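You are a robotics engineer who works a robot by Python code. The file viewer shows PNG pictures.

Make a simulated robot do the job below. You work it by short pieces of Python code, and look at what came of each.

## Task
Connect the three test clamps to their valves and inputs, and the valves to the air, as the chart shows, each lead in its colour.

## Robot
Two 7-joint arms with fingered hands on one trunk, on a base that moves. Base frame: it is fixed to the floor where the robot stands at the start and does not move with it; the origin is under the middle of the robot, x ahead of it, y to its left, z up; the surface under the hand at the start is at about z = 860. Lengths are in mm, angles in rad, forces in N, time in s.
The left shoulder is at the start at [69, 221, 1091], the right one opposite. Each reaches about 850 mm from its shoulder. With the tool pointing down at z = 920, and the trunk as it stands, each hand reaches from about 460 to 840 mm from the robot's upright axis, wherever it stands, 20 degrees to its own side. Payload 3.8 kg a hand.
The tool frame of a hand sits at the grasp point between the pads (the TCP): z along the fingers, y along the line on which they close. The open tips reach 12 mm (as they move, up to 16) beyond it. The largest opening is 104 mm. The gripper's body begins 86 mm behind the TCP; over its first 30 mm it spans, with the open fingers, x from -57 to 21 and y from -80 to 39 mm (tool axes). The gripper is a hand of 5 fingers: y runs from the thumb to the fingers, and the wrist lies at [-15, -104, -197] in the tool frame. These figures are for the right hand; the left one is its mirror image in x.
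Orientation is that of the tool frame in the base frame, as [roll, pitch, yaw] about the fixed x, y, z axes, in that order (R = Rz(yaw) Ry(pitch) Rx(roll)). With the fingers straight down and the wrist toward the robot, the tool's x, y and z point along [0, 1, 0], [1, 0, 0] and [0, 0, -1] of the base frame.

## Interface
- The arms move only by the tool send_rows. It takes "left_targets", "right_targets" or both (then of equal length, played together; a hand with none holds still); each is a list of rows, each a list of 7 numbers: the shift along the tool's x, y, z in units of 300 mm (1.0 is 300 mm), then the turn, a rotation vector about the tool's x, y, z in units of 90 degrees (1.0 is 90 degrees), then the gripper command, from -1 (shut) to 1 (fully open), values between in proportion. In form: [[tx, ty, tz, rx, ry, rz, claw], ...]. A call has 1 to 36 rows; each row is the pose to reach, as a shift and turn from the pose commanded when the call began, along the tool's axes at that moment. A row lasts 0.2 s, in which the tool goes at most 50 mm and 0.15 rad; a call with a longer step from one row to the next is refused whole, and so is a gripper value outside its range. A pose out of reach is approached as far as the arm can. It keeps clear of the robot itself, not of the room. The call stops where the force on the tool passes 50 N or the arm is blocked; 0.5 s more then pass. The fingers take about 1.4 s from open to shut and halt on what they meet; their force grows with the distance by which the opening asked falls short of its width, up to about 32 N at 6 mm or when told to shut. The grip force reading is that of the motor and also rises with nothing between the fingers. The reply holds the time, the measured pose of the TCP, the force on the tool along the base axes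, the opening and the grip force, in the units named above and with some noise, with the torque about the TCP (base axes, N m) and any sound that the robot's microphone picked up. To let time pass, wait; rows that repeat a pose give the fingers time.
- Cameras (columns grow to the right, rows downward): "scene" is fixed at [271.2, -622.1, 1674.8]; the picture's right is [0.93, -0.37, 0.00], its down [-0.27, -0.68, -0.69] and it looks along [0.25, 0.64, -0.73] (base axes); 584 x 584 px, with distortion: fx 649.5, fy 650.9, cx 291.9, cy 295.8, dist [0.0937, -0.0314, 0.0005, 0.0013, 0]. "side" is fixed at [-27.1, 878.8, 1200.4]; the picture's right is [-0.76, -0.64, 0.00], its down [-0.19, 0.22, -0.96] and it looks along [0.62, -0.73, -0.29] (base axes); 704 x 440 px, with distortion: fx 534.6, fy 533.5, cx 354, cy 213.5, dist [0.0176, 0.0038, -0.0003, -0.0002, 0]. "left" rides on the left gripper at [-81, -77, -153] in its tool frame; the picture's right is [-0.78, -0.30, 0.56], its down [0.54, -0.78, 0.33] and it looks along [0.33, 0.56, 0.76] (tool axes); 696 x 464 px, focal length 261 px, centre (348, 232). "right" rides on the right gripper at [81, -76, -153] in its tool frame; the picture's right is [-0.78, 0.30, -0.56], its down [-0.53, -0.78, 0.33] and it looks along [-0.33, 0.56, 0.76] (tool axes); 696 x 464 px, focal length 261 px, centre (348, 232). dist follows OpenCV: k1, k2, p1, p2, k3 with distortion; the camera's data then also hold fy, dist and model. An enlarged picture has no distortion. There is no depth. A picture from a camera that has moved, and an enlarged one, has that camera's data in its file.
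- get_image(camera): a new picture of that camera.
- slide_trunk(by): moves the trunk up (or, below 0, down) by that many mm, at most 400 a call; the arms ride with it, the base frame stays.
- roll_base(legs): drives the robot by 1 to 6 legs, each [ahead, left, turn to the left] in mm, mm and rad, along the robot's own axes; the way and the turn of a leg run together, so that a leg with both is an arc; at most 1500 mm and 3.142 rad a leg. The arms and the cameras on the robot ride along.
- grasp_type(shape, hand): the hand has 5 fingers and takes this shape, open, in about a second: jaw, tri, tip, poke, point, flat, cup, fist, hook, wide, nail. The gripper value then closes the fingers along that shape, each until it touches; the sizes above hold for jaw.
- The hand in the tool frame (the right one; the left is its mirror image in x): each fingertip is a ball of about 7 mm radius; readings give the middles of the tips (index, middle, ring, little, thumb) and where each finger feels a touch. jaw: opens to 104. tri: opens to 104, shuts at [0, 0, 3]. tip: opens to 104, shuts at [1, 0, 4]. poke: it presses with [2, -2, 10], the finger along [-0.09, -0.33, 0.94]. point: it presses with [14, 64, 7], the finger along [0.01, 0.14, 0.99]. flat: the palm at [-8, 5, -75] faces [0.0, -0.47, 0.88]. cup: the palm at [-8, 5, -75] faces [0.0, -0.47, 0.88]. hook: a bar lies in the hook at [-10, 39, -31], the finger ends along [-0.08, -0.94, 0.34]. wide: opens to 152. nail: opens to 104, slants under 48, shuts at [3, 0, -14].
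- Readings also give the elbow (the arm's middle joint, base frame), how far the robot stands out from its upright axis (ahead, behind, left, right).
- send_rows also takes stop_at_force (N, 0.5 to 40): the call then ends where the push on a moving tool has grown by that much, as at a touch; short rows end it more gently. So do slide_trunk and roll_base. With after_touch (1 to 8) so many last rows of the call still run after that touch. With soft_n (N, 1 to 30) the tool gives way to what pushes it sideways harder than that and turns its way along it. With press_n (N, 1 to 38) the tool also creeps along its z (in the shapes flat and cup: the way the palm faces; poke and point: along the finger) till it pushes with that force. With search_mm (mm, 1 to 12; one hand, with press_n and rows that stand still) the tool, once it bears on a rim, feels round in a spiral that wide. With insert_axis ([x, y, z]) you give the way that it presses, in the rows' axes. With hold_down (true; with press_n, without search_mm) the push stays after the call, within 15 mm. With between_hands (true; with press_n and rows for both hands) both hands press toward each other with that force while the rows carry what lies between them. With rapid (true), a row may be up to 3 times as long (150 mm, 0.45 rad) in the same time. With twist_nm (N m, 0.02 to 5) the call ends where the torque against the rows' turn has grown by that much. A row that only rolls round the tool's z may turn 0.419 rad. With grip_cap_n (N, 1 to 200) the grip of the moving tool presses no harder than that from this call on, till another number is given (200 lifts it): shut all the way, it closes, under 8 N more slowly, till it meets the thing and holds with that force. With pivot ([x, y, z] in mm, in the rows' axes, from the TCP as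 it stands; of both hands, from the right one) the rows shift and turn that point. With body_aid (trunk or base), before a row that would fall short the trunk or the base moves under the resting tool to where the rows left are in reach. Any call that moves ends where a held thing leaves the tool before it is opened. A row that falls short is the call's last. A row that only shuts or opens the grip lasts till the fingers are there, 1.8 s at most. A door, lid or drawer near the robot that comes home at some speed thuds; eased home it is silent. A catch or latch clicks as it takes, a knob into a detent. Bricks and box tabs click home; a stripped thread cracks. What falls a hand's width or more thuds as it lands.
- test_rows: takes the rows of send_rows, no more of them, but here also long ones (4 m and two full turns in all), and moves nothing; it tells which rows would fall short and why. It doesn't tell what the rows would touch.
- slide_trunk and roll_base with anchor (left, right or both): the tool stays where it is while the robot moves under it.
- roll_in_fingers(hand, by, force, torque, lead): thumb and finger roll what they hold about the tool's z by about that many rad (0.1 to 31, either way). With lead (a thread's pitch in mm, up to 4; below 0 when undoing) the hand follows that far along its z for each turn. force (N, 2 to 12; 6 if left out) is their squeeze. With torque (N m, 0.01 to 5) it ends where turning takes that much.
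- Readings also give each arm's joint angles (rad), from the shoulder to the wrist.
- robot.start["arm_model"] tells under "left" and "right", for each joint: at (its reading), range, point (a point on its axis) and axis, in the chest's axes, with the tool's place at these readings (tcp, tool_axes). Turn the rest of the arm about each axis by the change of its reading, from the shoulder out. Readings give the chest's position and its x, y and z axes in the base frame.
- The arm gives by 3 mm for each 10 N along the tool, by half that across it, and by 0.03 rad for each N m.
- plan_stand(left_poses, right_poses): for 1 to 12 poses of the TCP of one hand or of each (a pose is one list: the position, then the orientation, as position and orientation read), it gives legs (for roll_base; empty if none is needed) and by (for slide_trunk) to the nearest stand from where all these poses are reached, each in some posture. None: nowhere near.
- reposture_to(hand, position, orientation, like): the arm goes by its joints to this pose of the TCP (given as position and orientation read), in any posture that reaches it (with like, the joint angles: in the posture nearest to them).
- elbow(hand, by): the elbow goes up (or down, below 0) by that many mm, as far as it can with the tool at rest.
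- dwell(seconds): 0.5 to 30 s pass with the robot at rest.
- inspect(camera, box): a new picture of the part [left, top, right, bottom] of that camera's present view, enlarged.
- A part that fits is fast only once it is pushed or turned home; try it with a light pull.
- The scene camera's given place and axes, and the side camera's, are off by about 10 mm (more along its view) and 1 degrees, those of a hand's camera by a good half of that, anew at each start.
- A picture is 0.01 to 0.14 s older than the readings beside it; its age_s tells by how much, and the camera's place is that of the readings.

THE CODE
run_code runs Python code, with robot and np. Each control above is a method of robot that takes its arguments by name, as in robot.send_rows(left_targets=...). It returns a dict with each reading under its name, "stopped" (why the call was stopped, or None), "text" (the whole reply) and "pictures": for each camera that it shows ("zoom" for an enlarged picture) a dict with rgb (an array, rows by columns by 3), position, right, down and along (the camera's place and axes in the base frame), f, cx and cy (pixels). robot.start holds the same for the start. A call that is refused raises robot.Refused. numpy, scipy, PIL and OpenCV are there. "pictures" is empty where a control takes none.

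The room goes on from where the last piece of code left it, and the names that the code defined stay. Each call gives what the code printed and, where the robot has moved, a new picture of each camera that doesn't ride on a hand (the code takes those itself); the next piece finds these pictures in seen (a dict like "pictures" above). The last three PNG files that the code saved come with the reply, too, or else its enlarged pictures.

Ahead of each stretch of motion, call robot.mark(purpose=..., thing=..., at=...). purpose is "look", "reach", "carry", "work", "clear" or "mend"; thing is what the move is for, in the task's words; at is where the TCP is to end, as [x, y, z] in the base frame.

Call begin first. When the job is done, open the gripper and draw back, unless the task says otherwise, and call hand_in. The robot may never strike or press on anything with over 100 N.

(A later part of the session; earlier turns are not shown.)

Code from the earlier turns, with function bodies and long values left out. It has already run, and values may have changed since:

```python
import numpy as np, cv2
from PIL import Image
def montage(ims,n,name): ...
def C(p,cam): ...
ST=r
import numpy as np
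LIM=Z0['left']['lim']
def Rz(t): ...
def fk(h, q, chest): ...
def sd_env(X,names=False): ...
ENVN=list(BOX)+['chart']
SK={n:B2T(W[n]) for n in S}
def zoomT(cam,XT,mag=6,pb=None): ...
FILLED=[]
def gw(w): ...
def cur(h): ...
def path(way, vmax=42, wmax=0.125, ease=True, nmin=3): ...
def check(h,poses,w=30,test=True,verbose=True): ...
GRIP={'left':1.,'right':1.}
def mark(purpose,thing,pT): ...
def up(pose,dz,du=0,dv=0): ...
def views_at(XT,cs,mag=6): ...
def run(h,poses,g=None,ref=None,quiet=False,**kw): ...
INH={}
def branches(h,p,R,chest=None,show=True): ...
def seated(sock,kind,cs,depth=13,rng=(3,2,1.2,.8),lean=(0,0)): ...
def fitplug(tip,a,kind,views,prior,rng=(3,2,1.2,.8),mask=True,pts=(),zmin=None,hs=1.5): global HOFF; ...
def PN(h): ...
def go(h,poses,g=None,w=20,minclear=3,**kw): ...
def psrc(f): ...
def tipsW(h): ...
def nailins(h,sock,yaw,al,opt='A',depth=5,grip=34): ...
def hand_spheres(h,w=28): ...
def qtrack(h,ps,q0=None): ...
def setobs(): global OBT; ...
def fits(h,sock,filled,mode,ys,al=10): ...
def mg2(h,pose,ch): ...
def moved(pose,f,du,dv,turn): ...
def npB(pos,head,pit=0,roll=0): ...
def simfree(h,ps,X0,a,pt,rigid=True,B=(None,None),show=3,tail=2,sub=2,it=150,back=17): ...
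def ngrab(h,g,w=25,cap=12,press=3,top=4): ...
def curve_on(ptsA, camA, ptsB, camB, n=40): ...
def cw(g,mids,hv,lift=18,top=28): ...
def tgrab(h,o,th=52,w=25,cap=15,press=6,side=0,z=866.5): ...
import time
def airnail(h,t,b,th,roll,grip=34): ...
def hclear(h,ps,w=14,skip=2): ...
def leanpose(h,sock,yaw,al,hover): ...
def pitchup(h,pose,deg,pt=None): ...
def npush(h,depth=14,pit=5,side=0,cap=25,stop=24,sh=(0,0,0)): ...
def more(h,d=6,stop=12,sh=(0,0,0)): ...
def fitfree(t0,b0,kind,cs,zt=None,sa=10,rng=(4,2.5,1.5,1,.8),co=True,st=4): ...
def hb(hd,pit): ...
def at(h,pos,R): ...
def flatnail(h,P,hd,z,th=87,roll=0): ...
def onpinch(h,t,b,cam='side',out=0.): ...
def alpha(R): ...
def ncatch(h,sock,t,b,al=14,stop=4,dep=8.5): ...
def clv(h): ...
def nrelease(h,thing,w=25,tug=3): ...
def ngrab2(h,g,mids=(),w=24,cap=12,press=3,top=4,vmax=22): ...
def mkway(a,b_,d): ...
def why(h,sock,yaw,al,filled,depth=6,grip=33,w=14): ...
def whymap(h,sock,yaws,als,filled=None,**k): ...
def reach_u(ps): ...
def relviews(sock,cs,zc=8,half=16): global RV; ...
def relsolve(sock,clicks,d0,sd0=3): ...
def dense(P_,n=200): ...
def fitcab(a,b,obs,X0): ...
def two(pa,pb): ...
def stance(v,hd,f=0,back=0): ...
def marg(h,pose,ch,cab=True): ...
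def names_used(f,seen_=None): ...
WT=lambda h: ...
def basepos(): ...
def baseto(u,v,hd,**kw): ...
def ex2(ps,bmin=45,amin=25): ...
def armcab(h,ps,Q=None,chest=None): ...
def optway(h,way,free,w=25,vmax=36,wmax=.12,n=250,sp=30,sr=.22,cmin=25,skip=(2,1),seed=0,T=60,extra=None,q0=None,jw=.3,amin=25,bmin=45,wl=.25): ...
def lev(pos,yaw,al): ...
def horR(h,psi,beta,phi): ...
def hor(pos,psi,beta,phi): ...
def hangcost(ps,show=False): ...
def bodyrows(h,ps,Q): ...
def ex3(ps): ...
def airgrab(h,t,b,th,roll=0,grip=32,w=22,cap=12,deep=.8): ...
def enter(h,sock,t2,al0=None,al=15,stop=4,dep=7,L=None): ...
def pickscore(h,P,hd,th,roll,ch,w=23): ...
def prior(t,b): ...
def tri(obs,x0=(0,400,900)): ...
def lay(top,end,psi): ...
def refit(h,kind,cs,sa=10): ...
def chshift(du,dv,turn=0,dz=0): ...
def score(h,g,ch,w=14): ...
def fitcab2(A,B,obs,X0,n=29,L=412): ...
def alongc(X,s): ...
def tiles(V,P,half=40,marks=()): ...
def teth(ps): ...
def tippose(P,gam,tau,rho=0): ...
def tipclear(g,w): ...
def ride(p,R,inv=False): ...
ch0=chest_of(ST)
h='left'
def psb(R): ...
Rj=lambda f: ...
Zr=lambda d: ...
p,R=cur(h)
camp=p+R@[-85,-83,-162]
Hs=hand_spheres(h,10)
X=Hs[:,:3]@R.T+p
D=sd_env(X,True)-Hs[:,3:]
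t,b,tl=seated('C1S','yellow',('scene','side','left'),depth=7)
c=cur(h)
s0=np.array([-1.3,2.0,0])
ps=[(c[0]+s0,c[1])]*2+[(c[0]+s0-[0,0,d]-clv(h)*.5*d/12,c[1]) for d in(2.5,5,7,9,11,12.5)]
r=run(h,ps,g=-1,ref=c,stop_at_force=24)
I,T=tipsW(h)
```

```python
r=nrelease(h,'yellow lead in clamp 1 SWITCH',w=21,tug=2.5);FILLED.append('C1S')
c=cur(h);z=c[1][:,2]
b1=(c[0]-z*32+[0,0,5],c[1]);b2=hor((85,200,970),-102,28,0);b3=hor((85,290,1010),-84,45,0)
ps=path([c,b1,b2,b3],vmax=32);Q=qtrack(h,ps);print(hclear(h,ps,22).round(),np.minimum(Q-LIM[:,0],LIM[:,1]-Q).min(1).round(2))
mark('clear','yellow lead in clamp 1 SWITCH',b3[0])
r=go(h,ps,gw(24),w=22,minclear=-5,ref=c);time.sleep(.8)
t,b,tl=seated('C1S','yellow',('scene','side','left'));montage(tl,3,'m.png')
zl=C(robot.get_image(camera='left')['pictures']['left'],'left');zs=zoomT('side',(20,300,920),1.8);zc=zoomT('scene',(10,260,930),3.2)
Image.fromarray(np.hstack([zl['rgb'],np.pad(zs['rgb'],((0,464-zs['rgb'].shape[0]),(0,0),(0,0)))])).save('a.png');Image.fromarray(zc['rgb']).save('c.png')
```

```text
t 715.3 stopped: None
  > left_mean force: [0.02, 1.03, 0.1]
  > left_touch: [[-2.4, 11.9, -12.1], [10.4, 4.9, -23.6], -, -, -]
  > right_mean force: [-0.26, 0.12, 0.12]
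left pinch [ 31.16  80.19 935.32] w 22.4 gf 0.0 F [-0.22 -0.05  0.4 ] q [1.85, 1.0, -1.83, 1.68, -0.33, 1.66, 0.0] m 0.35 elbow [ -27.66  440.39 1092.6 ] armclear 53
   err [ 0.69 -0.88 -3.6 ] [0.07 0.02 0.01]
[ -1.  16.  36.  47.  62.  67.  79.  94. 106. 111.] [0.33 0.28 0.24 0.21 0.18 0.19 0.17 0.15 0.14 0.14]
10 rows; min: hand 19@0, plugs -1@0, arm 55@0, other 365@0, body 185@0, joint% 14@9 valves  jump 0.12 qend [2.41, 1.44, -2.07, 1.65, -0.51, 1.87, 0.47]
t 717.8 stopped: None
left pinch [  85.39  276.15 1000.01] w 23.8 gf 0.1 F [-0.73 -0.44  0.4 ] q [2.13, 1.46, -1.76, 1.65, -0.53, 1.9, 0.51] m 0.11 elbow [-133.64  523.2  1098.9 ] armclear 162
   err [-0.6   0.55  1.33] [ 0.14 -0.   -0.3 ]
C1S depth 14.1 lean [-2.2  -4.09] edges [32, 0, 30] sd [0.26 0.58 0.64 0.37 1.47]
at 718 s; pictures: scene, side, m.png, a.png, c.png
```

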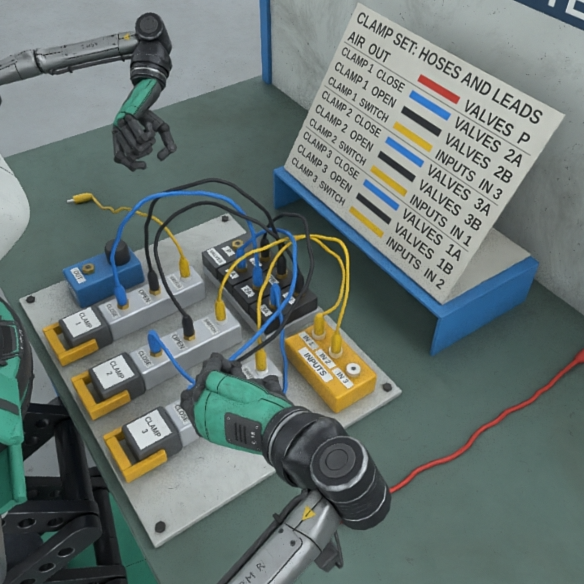

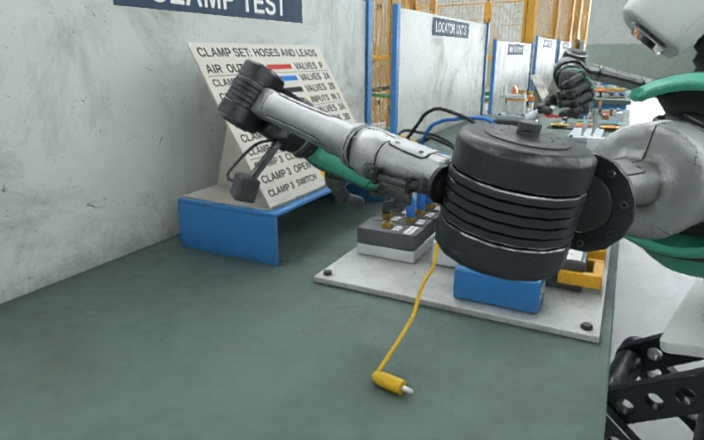

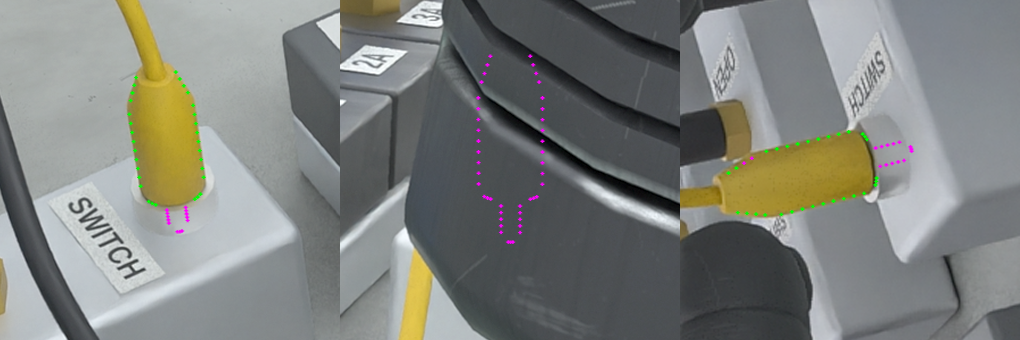

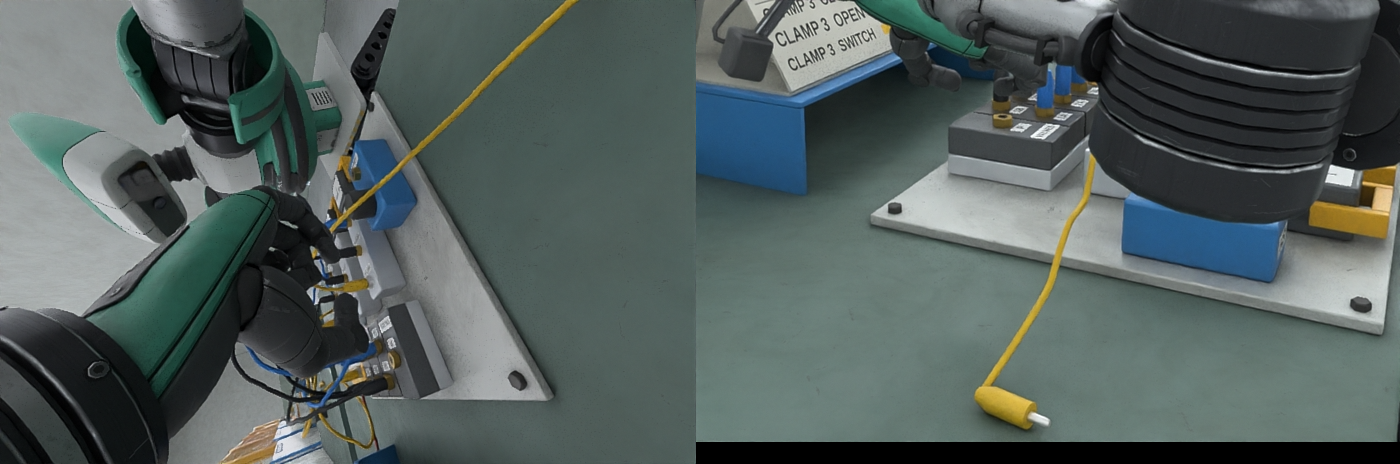

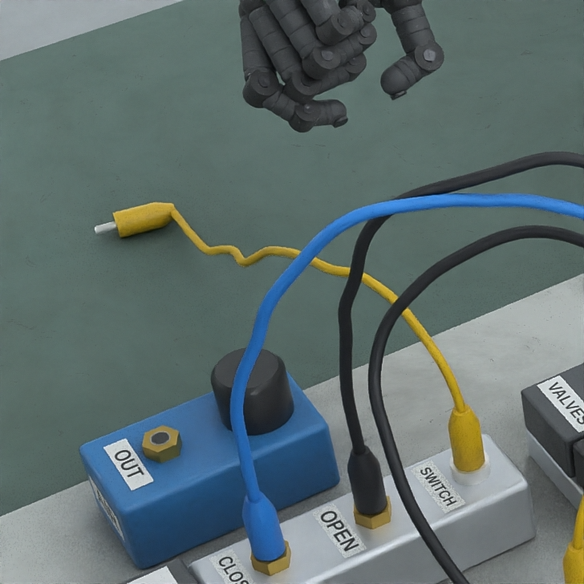

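```python
A_=SK['C1S']+[1,2.5,36];B_,e=tri([(zs,(983-696,394)),(zc,(170,209))],(0,430,868));print(B_,e)
XK=fitcab2(A_,B_,[(zl,[(345,287),(325,289),(314,287),(312,270),(322,245),(333,229),(345,215),(380,184),(412,154),(455,115),(500,68),(545,28),(575,0),(640,-60),(760,-170)]),(zs,[(x-696,y) for x,y in[(1112,70),(1104,100),(1093,155),(1088,190),(1085,200),(1070,222),(1060,250),(1052,280),(1038,308),(1020,335),(1003,362),(986,387)]]),(zc,[(463,410),(456,385),(440,358),(420,332),(400,305),(380,287),(360,277),(335,271),(310,260),(290,251),(270,250),(255,258),(245,263),(232,250),(212,251),(200,245),(185,225),(172,209)])],[A_,A_+[0,25,50],(22,220,1010),(15,330,940),B_],L=420)
print(XK.round().astype(int).tolist())
for s_ in(70,85,100):
    P,d=alongc(XK,s_);print(s_,P,'hd %.0f pitch %.0f'%(np.degrees(np.arctan2(d[1],d[0])),np.degrees(np.arcsin(-d[2]))))
P,d=alongc(XK,90);V=views_at(P,('scene','side','left'),4);tiles(V,P,60,[(dense(XK,60),(255,0,255)),(P,(0,255,0))])
h='left'
for psi in(-85,-75,-65):print(psi,[(beta,score(h,hor(P,psi,beta,0),ch0)) for beta in(40,55,70)])
for pos in[(75,-55,1170),(90,-70,1150)]:
    for psi in(15,30,45,60):
        b_=branches(h,*hor(pos,psi,100,0),show=False);print(pos,psi,score(h,hor(pos,psi,100,0),ch0),b_[1][1].round(1))
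```

```text
[  3.87 447.06 869.77] [-0.5 -0.3 -0.4  0.4]
rms 0.76 len 408
[[34, 100, 957], [36, 112, 965], [34, 121, 976], [30, 127, 988], [25, 135, 1001], [22, 148, 1004], [18, 162, 1003], [14, 175, 999], [10, 189, 995], [8, 203, 991], [7, 217, 986], [6, 230, 980], [4, 243, 973], [2, 255, 965], [0, 266, 956], [-2, 277, 946], [-4, 289, 939], [-2, 302, 933], [-1, 315, 927], [-1, 328, 919], [-2, 340, 911], [-3, 352, 904], [-3, 365, 898], [-3, 379, 893], [-1, 393, 889], [1, 406, 883], [2, 419, 878], [4, 433, 873], [4, 447, 870]]
70 [ -2.7  381.53 892.68] hd 85 pitch 18
85 [ -3.47 367.29 897.36] hd 89 pitch 20
100 [ -3.33 353.42 903.07] hd 92 pitch 26
-85 [(40, '0.40/307/364'), (55, '0.45/309/344'), (70, '0.44/300/303')]
-75 [(40, '0.47/315/379'), (55, '0.50/313/356'), (70, '0.47/307/317')]
-65 [(40, '0.53/323/391'), (55, '0.52/317/365'), (70, '0.49/313/329')]
(75, -55, 1170) 15 0.15/ 96/195 [ 2.8  0.5 -2.2  1.6 -0.3  1.   2.8]
(75, -55, 1170) 30 0.35/113/129 [ 1.9  0.5 -0.9  1.7 -1.5  1.6 -2.6]
(75, -55, 1170) 45 0.56/ 84/158 [ 2.3  0.6 -1.4  1.8 -1.4  1.4 -2.4]
(75, -55, 1170) 60 0.46/ 62/155 [ 2.4  0.6 -1.4  1.8 -1.4  1.4 -2.1]
(90, -70, 1150) 15 0.17/ 96/177 [ 2.8  0.4 -2.2  1.5 -0.4  1.   2.8]
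(90, -70, 1150) 30 0.32/127/118 [ 1.9  0.4 -0.9  1.6 -1.6  1.6 -2.7]
(90, -70, 1150) 45 0.61/ 96/150 [ 2.2  0.6 -1.3  1.7 -1.5  1.4 -2.4]
(90, -70, 1150) 60 0.51/ 78/138 [ 2.3  0.6 -1.5  1.8 -1.5  1.4 -2.1]
at 718 s; pictures: a.png
```

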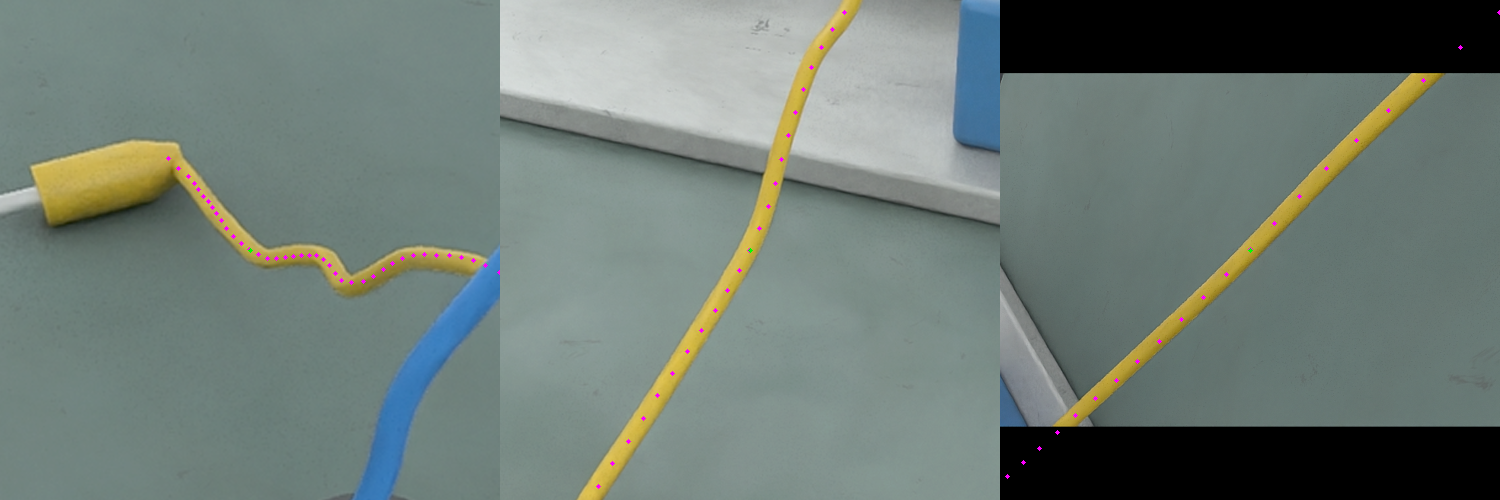

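```python
h='left';c=cur(h);P,d=alongc(XK,88);gc=hor(P,-84,60,0);pre=(gc[0]-gc[1][:,2]*24,gc[1])
ps=path([c,(gc[0]-gc[1][:,2]*70+[12,-15,10],gc[1]),pre],vmax=32);Q=qtrack(h,ps);print(np.minimum(Q-LIM[:,0],LIM[:,1]-Q).min(1).round(2),hclear(h,ps,24).round())
mark('reach','yellow lead from clamp 1 SWITCH',gc[0])
r=go(h,ps,gw(24),w=24,ref=c);time.sleep(.4)
V=views_at(P,('scene','side','left'),6);I,T=tipsW(h);tiles(V,P,35,[(dense(XK,100),(255,0,255)),(P,(0,255,0)),(np.array([I,T]),(255,0,0))])
```

```text
[0.09 0.05 0.01 0.   0.01 0.07 0.14 0.2  0.23] [113. 120. 132. 133. 121. 102.  75.  57.  51.]
9 rows; min: hand 52@8, plugs 189@0, arm 155@1, other 491@8, body 256@8, joint% 0@3 table  jump 0.81 qend [0.92, 1.9, -0.88, 1.93, -0.7, 1.78, 0.26]
t 720.7 stopped: None
left pinch [ -4.61 364.29 903.6 ] w 23.8 gf 0.2 F [0.02 0.51 0.6 ] q [1.27, 1.82, -1.17, 1.93, -0.78, 1.84, 0.35] m 0.16 elbow [-223.1   549.28 1123.1 ] armclear 166
   err [-0.54 -1.15 -0.9 ] [ 0.33 -0.09  0.16]
at 721 s; pictures: scene, side, a.png
```

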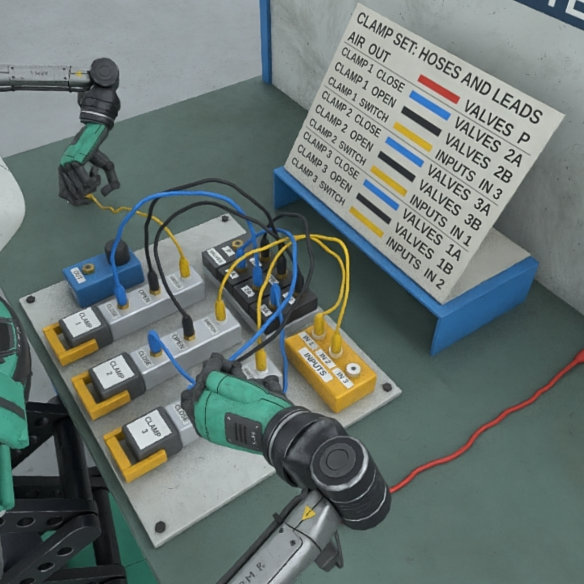

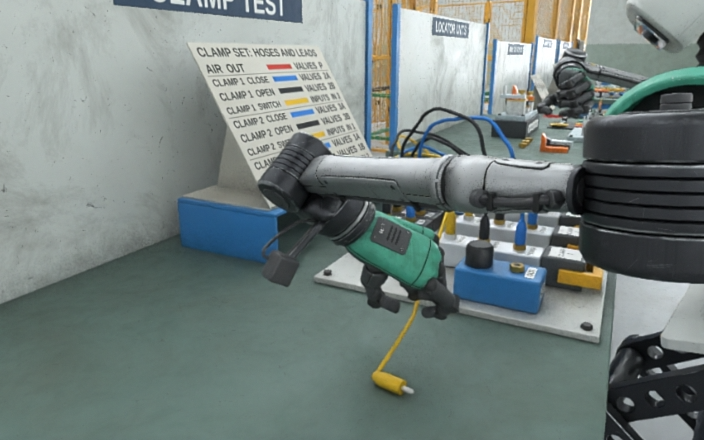

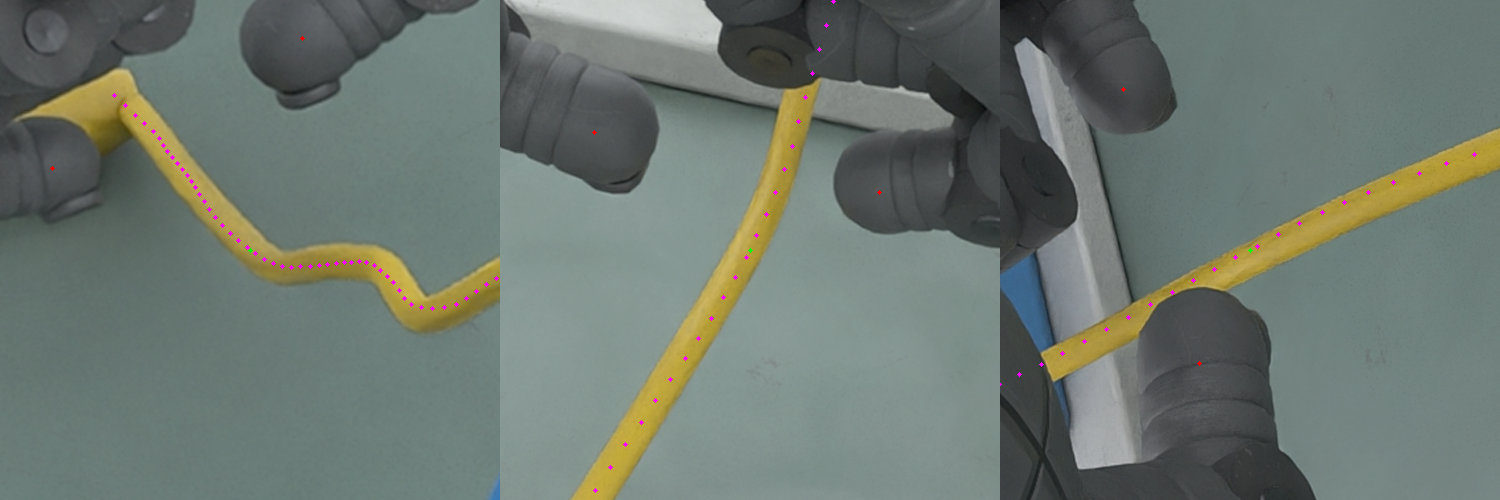

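```python
c=cur(h);e=c[0]-pre[0];g2=(gc[0]+gc[1][:,2]*.8-e*.6+[.5,0,0],gc[1])
ps=path([c,g2],vmax=12,nmin=3);r=run(h,ps+[g2]*3,g=[gw(24)]*len(ps)+[-1]*3,ref=c,grip_cap_n=12)
I,T=tipsW(h);print(ST['left_fingertips'],(I+T)/2-P,np.linalg.norm(I-T))
V=views_at(P,('scene','side','left'),6);tiles(V,P,30,[(np.array([I,T]),(255,0,0))])
```

```text
t 723.7 stopped: None
  > left_mean force: [-0.13, 0.03, 0.03]
  > right_mean force: [0.01, -0.03, -0.03]
left pinch [ -2.25 354.21 883.81] w 0.0 gf 12.0 F [-0.77 -0.63  0.2 ] q [1.25, 1.79, -1.2, 1.93, -0.8, 1.79, 0.34] m 0.22 elbow [-219.5   547.16 1119.9 ] armclear 143
   err [-0.27  0.44  0.23] [-0.1   0.22  0.07]
[[-3.9, 4.2, -13.5], [9.5, -3.6, -51.7], [25.1, -7.1, -60.0], [35.4, -8.0, -66.4], [-2.7, -11.1, -14.7]] [ 3.47  1.86 -0.76] 15.393829932801
at 724 s; pictures: scene, side, a.png
```

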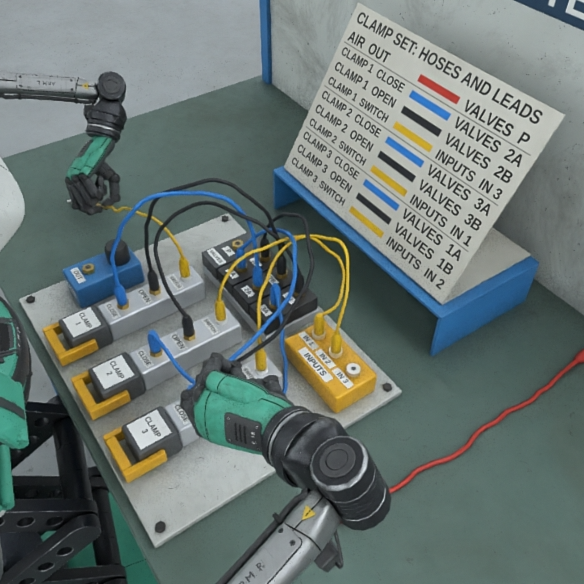

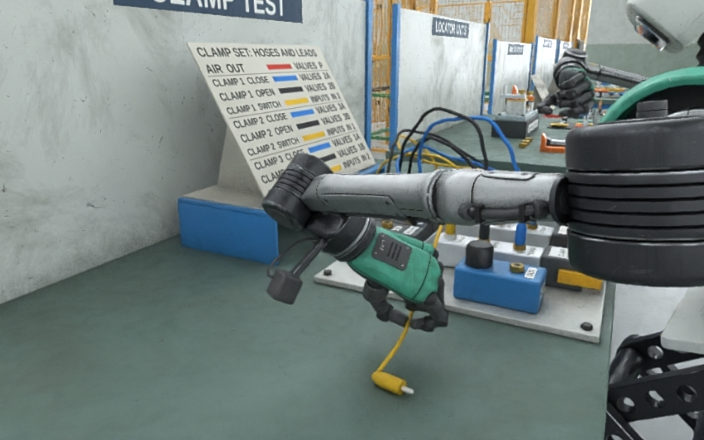

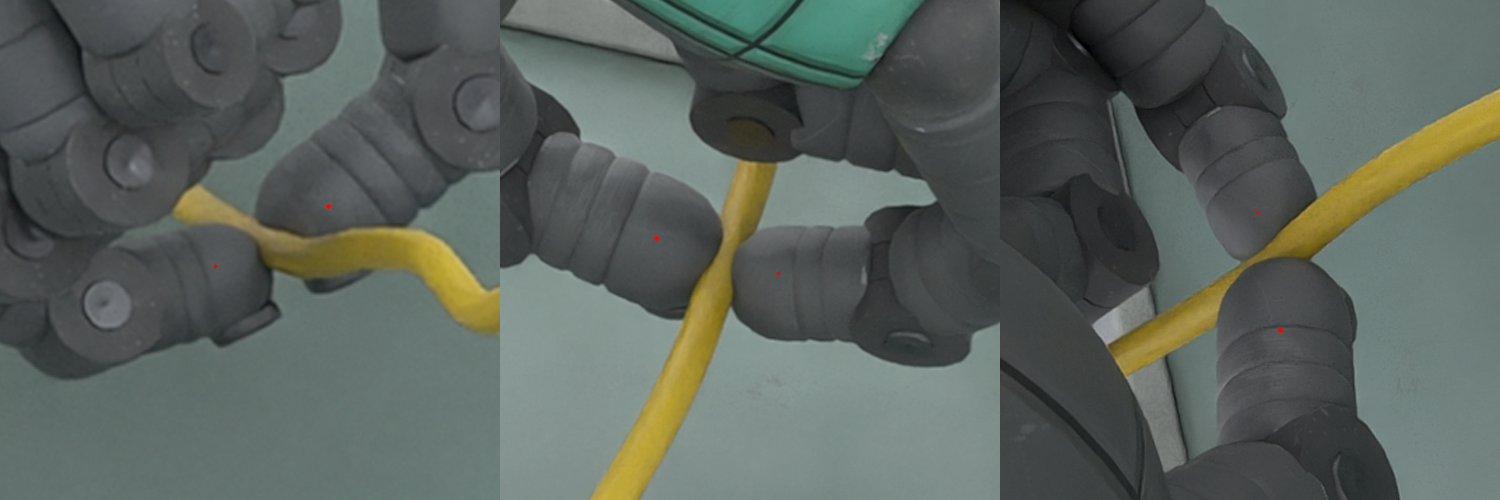

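```python
h='left';c=cur(h);A_=SK['C1S']+[0,0,36]
wayH=[c,hor((20,325,1010),-66,64,0),hor((65,215,1165),-36,86,0),hor((88,70,1215),-8,102,0),hor((98,-50,1180),10,100,0)]
def teth(ps):return max(0,max(np.linalg.norm(p+R@PN(h)-A_) for p,R in ps)-285)*.5
ps=optway(h,wayH,[1,2,3,4],w=10,vmax=30,wmax=.1,n=150,sp=6,sr=.08,T=30,skip=(0,0),extra=teth,jw=.25)
print([(p+R@PN(h)).round().tolist() for p,R in ps[::3]])
mark('carry','yellow lead for input IN 3',ps[-1][0])
r=go(h,ps,-1,w=10,ref=c);time.sleep(2)
```

```text
opt: 149 tries J 8.5 rows 23 jm 0.05 clear 38 jump 0.23 armcab 192 body 88 qend [2.51, 0.56, -1.76, 1.48, -0.73, 1.21, 2.95] [[0.0, 0.0, 0.0, -0.4, 0.0, 0.0], [0.0, 0.0, -0.7, 0.0, 0.6, 0.0], [0.0, 0.0, 0.0, -0.3, 0.4, 0.0], [-1.5, 0.0, 0.7, 0.0, -0.7, 0.0]] (True, 'every row is in reach')
[[-1.0, 363.0, 906.0], [14.0, 337.0, 983.0], [33.0, 299.0, 1059.0], [54.0, 252.0, 1127.0], [70.0, 194.0, 1174.0], [84.0, 115.0, 1208.0], [89.0, 30.0, 1211.0], [89.0, -44.0, 1187.0]]
23 rows; min: hand 39@0, plugs 197@7, arm 152@0, other 232@22, body 88@20, joint% 5@21 table  jump 0.23 qend [2.51, 0.56, -1.76, 1.48, -0.73, 1.21, 2.95]
t 729.0 stopped: None
left pinch [  88.57  -49.37 1165.13] w 0.0 gf 11.6 F [ 0.2  -0.87 -0.2 ] q [2.39, 0.57, -1.59, 1.48, -0.87, 1.28, 3.02] m -0.02 elbow [ -16.48  339.05 1240.1 ] armclear 176
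   err [-0.56  1.29 -0.7 ] [ 0.16 -0.33  0.06]
at 729 s; pictures: scene, side
```

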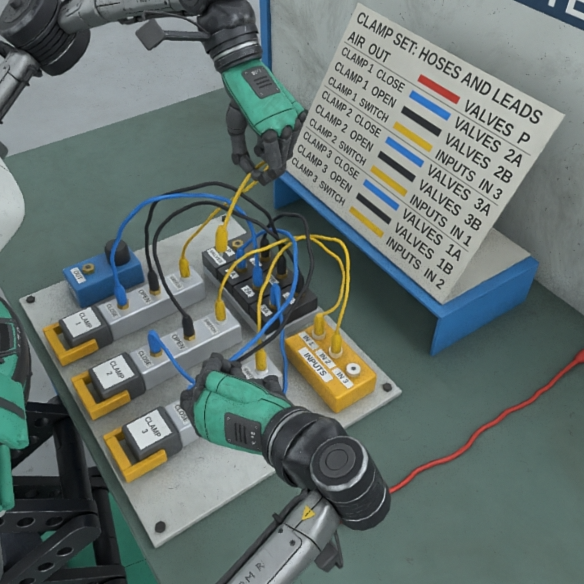

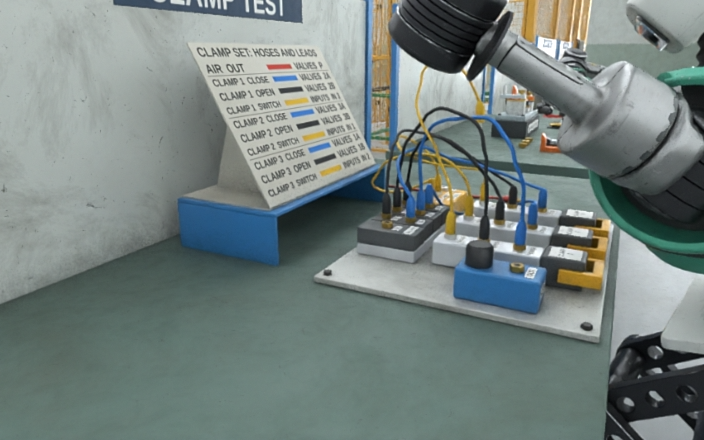

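```python
sc_=C(robot.get_image(camera='scene')['pictures']['scene'],'scene');sd_=C(robot.get_image(camera='side')['pictures']['side'],'side')
x,e=tri([(sc_,(222,227)),(sd_,(479,99))],(20,-60,1130));print(x,e)
HT,HB=fitfree(x-[0,0,51],hb(0,90),'yellow',('scene','side','left'),None,co=True,st=6,sa=8)
h='right';c=cur(h)
for yw in(45,55,65):
    Rg=nailins(h,'IN3',yw,17)[1];gH=at(h,HT-HB*32,Rg);print(yw,score(h,gH,ch0),check(h,[gH],26,test=False,verbose=False).round(),'IN3',score(h,nailins(h,'IN3',yw,17),ch0))
Hl=hand_spheres('left',10);pl,Rl=cur('left');Xl=Hl[:,:3]@Rl.T+pl;Hr=hand_spheres('right',26);Xr=Hr[:,:3]@gH[1].T+gH[0]
print('hand-hand',(np.linalg.norm(Xl[:,None]-Xr[None],axis=2)-Hl[:,3:]-Hr[None,:,3]).min())
```

```text
[  35.59  -49.64 1122.65] [ 0.5 -0.7  1.   0.8]
tip [  37.67  -48.7  1069.51] pinch [  37.34  -48.96 1103.51] heading 38.1 pitch 89.3 [32, 29, 26] [0.11 0.25 0.17 0.37 0.45]
45 0.44/183/177 [[ 99. 113. 136.  54. 121.  44.   0.]] IN3 0.76/281/215
55 0.58/202/167 [[ 99. 120. 129.  52. 129.  58.   0.]] IN3 0.53/268/215
65 0.72/215/157 [[ 99. 120. 125.  50. 138.  72.   0.]] IN3 0.28/258/210
hand-hand 50.35019799924952
at 733 s; pictures: m.png
```

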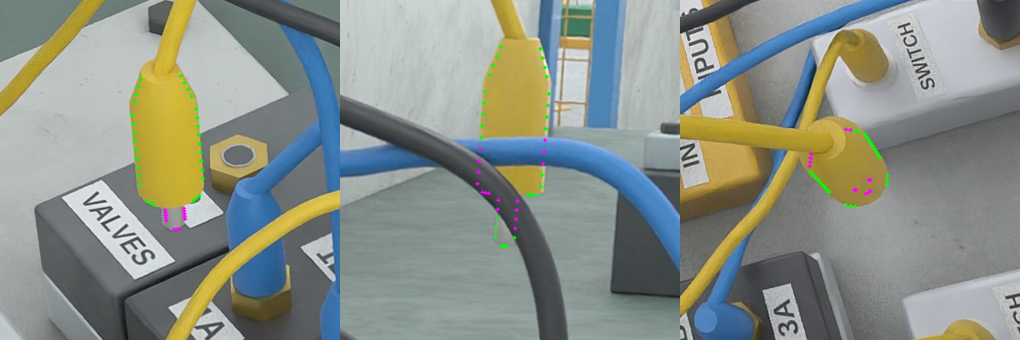

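```python
h='right';c=cur(h);Rg=nailins(h,'IN3',56,16)[1];gH=at(h,HT-HB*32,Rg);pre=(gH[0]-gH[1][:,2]*30,gH[1])
ps=path([c,pre],vmax=32);Q=qtrack(h,ps+[gH]);print(np.minimum(Q-LIM[:,0],LIM[:,1]-Q).min(1).round(2),hclear(h,ps+[gH],28).round())
mark('reach','yellow lead for input IN 3',gH[0])
r=go(h,ps,gw(28),w=28,ref=c);time.sleep(.5)
HT,HB=fitfree(HT,HB,'yellow',('side','right','left'),None,co=True,st=2,sa=4);print(HOFF)
```

```text
[0.42 0.49 0.55 0.54 0.53 0.53 0.54 0.55 0.55 0.59] [150. 140. 130. 113.  99.  88.  82.  80.  80.  69.]
9 rows; min: hand 99@0, plugs 125@3, arm 137@8, other 67@8, body 113@4, joint% 42@0 table  jump 0.18 qend [1.59, 1.04, -1.1, 1.96, -0.41, 1.1, 0.66]
t 735.4 stopped: None
right pinch [  31.33  -56.77 1107.54] w 27.3 gf 0.0 F [0.56 0.17 0.1 ] q [1.5, 1.01, -0.99, 1.96, -0.48, 1.13, 0.72] m 0.56 elbow [-245.75 -435.68 1060.4 ] armclear 122
   err [0.4  0.8  0.68] [-0.2   0.07  0.07]
tip [  38.02  -48.45 1069.51] pinch [  37.58  -50.15 1103.46] heading 75.4 pitch 87.0 [27, 31, 28] [0.31 1.13 0.25 0.41 0.53]
[array([-1.58, -1.98, -0.63]), array([-0.54,  1.14,  1.24])]
at 736 s; pictures: scene, side, m.png
```

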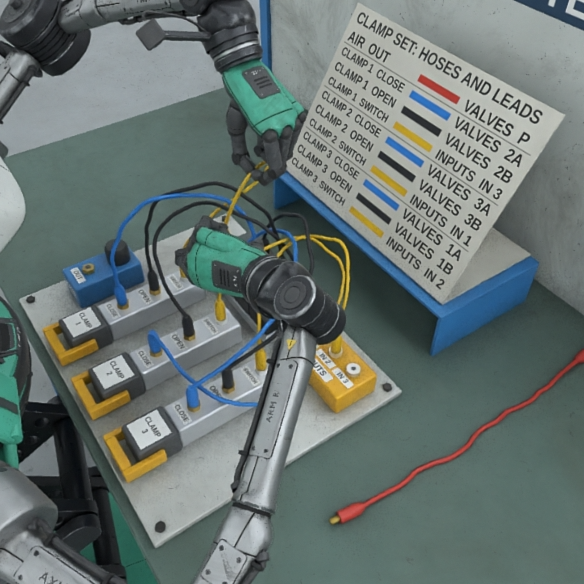

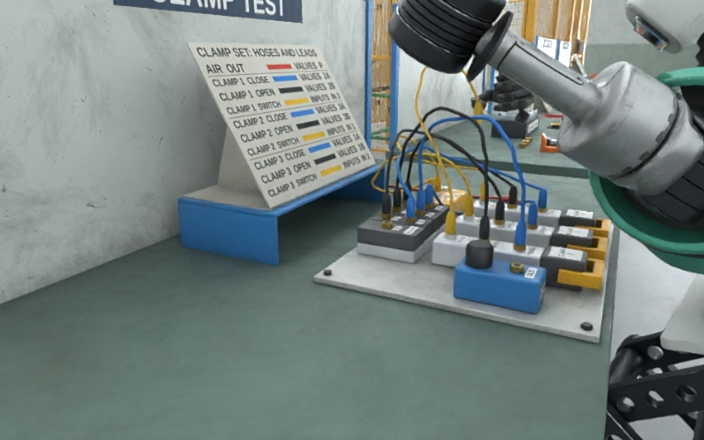

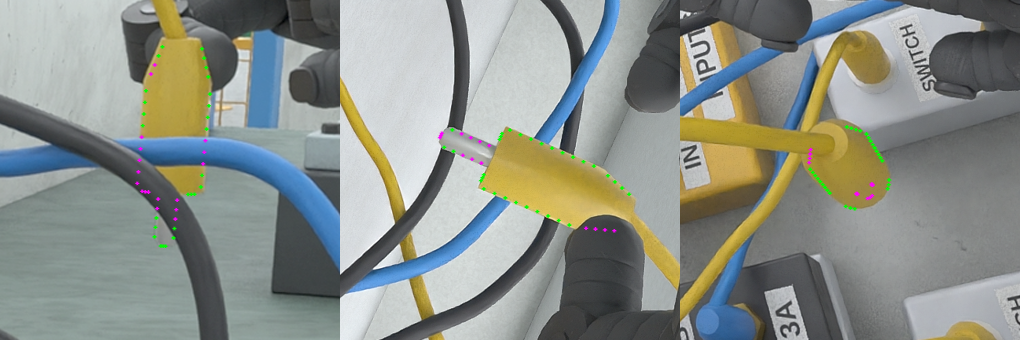

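```python
c=cur(h);Pp=HT-HB*32+[-.3,0,0];gH=at(h,Pp+Rg[:,2]*.3,Rg)
ps=path([c,gH],vmax=12,nmin=3);r=run(h,ps,g=gw(27),ref=c);time.sleep(.3)
I,T=tipsW(h);HT,HB=fitfree(HT,HB,'yellow',('side','right','left'),None,co=False,st=2);Pp=HT-HB*32;print('mid-plug (tool axes)',((I+T)/2-Pp)@Rg,HOFF)
V=views_at(Pp,('side','left','right'),6);tiles(V,Pp,35,[(Pp,(0,255,0)),(np.array([I,T,(I+T)/2]),(255,0,0))])
```

```text
t 737.0 stopped: None
right pinch [  46.66  -35.3  1097.14] w 27.3 gf 0.2 F [ 0.05 -0.63  0.5 ] q [1.51, 0.93, -1.03, 1.92, -0.52, 1.09, 0.73] m 0.59 elbow [-223.69 -428.81 1052.8 ] armclear 115
   err [-0.51 -0.78 -1.33] [-0.2   0.07  0.13]
tip [  37.7   -47.99 1069.41] pinch [  38.35  -49.47 1103.37] heading 114.0 pitch 87.3 [25, 29, 20] [0.3  1.08 0.25 0.51 0.59]
mid-plug (tool axes) [ 2.1   0.42 -1.28] [array([-2.25, -1.11, -0.3 ]), array([-0.49,  0.48,  0.77])]
at 738 s; pictures: scene, side, m.png, a.png
```

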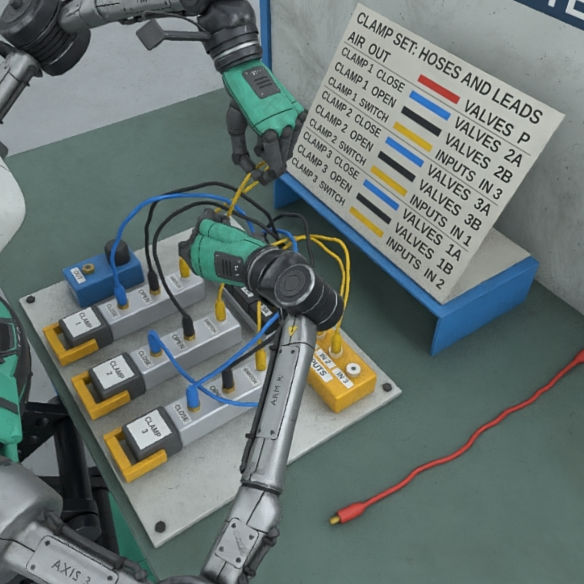

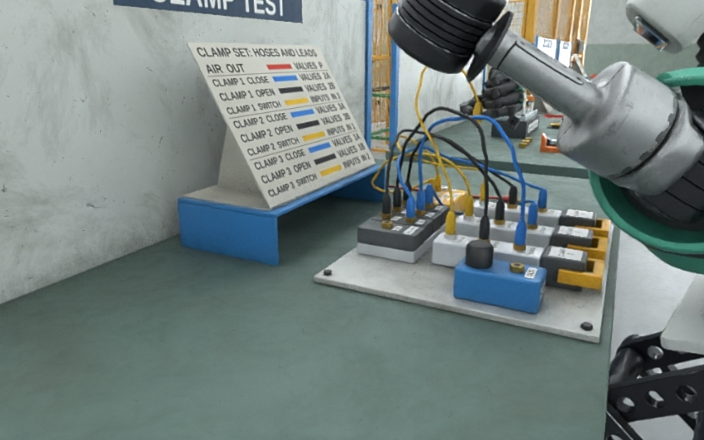

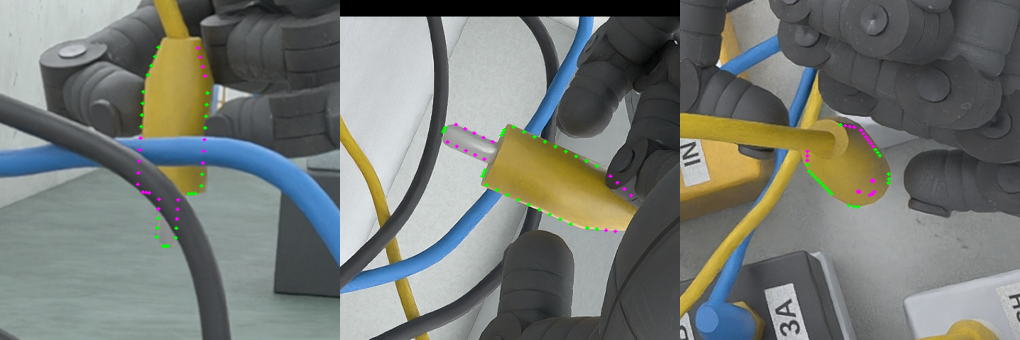

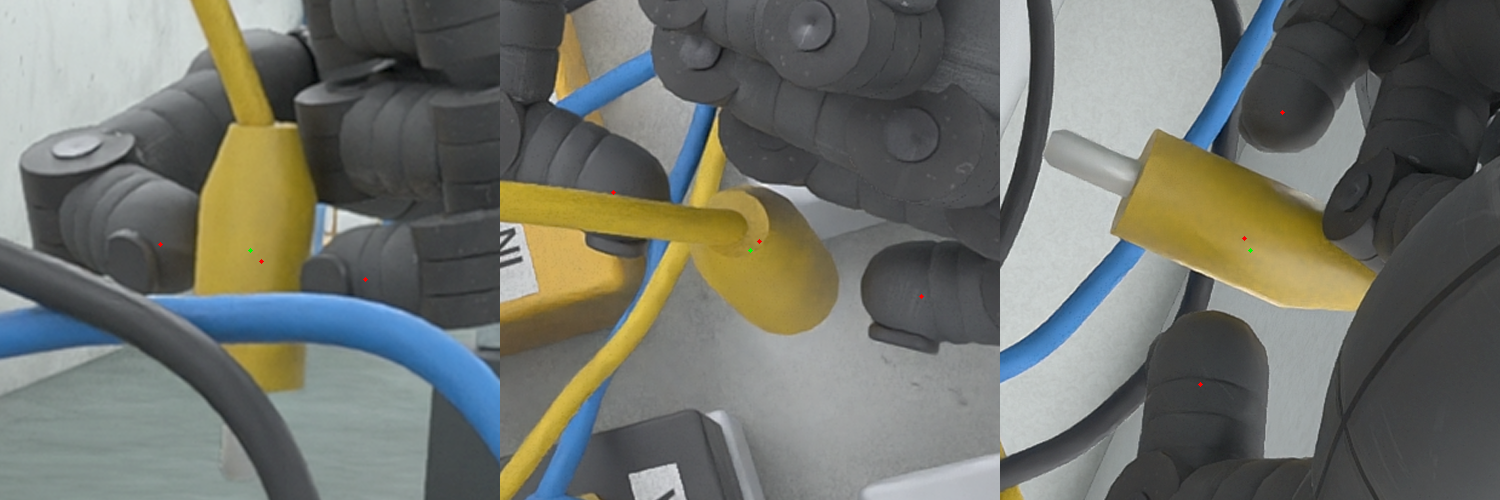

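```python
c=cur(h);g2=(c[0]+Rg@np.array([-1.6,-.3,1.2]),c[1])
r=run(h,[g2]*4,g=[GRIP[h],-1,-1,-1],ref=c,grip_cap_n=20)
p,R=cur(h);INH[h]=((HT-p)@R,HB@R);t,b=refit(h,'yellow',('side','right','left'),sa=6)
```

```text
t 740.5 stopped: None
  > left_mean force: [0.09, -0.09, -0.43]
  > right_mean force: [0.27, -0.04, 0.11]
  > right_touch: [[3.0, 6.7, -14.6], -, -, -, [2.3, -8.9, -15.4]]
right pinch [  47.48  -35.29 1098.14] w 9.7 gf 20.1 F [-0.34 -0.54  0.3 ] q [1.51, 0.93, -1.03, 1.92, -0.52, 1.09, 0.73] m 0.59 elbow [-221.5  -426.16 1054.4 ] armclear 116
   err [-0.32 -1.15 -0.21] [-0.    0.   -0.06]
in hand: theta 72.9 skew -0.6 pinch from tip 32.6 lateral -1.5 outward 1.1
[  40.14  -51.65 1068.69] heading 20.0 pitch 88.9 [22, 23, 14]
at 741 s; pictures: scene, side, m.png
```

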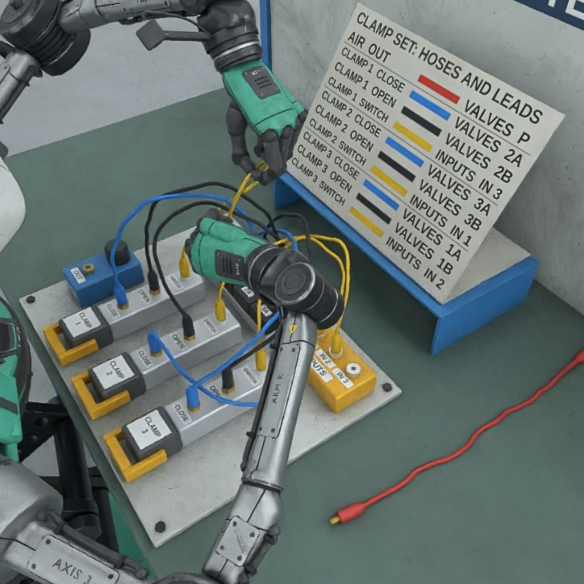

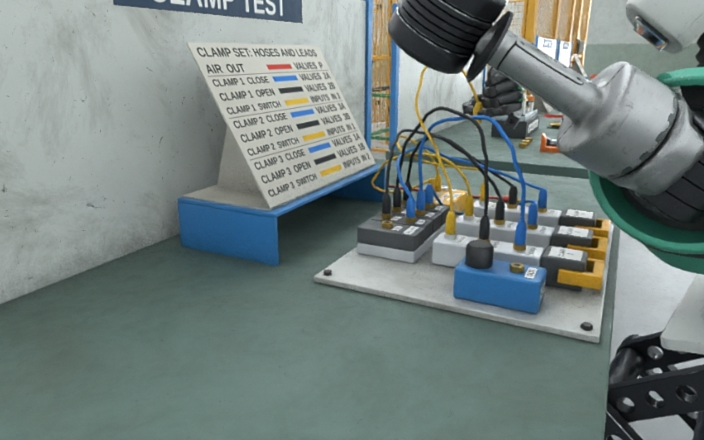

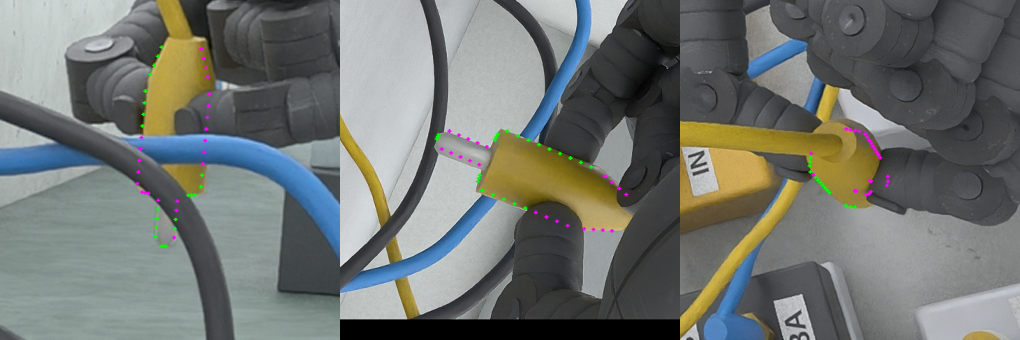

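```python
h='left';c=cur(h);e1=(c[0]-c[1][:,2]*38+[0,0,0],Rz(np.radians(-12))@c[1])
mark('clear','yellow lead for input IN 3',e1[0])
ps=[c,c]+path([c,e1],vmax=18,nmin=3);r=run(h,ps,g=gw(26),ref=c)
h='right';c=cur(h);hov=leanpose(h,'IN3',55,16,12)
ps=path([c,hor((75,-135,1112),56,16,0),hor((122,-200,1075),55,16,0),up(hov,50)],vmax=24);Q=qtrack(h,ps+[hov]);print(np.minimum(Q-LIM[:,0],LIM[:,1]-Q).min(1).round(2),hclear(h,ps+[hov]).round(),[round(OBT.query(p+R@INH[h][0])[0]) for p,R in ps],fk(h,Q[-1],ch0)['E'])
mark('carry','yellow lead for input IN 3',hov[0])
r=go(h,ps,-1,w=12,ref=c);time.sleep(1.)
r1=robot.inspect(camera='scene',box=[110,160,390,440]);r2=robot.inspect(camera='side',box=[350,90,550,290])
Image.fromarray(np.hstack([r1['pictures']['zoom']['rgb'],cv2.resize(r2['pictures']['zoom']['rgb'],(930,584))])).save('a.png')
```

```text
t 743.0 stopped: None
  > right_touch: [[3.4, 7.2, -14.1], -, -, -, [2.7, -8.5, -15.0]]
left pinch [  93.21  -49.61 1202.73] w 26.7 gf 0.0 F [-0.    0.41 -0.6 ] q [2.36, 0.46, -1.51, 1.24, -0.77, 1.46, 2.78] m 0.23 elbow [ -14.3   307.53 1245.1 ] armclear 174
   err [ 0.36 -1.53 -0.04] [-0.17  0.06 -0.01]
[0.61 0.65 0.71 0.7  0.63 0.57 0.52 0.47 0.44 0.42 0.41 0.41 0.41 0.42] [72. 67. 63. 64. 69. 72. 69. 64. 59. 53. 51. 44. 41. 23.] [69, 71, 70, 59, 54, 54, 59, 69, 69, 58, 50, 46, 45] [-202.31 -400.64 1005.31]
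13 rows; min: hand 94@12, plugs 52@12, arm 83@12, other 62@2, body 133@0, joint% 41@12 table  jump 0.08 qend [1.38, 0.79, -0.93, 1.22, -0.61, 1.6, 0.39]
t 746.6 stopped: None
  > right_touch: [[3.3, 6.6, -13.9], -, -, -, [2.9, -9.2, -13.9]]
right pinch [ 148.   -190.9  1011.57] w 8.8 gf 19.9 F [ 0.12  0.49 -0.6 ] q [1.44, 0.82, -1.05, 1.23, -0.53, 1.57, 0.35] m 0.44 elbow [-201.55 -410.65 1032.9 ] armclear 95
   err [-1.04  2.24  1.47] [ 0.36  0.16 -0.12]
at 747 s; pictures: scene, side, a.png
```

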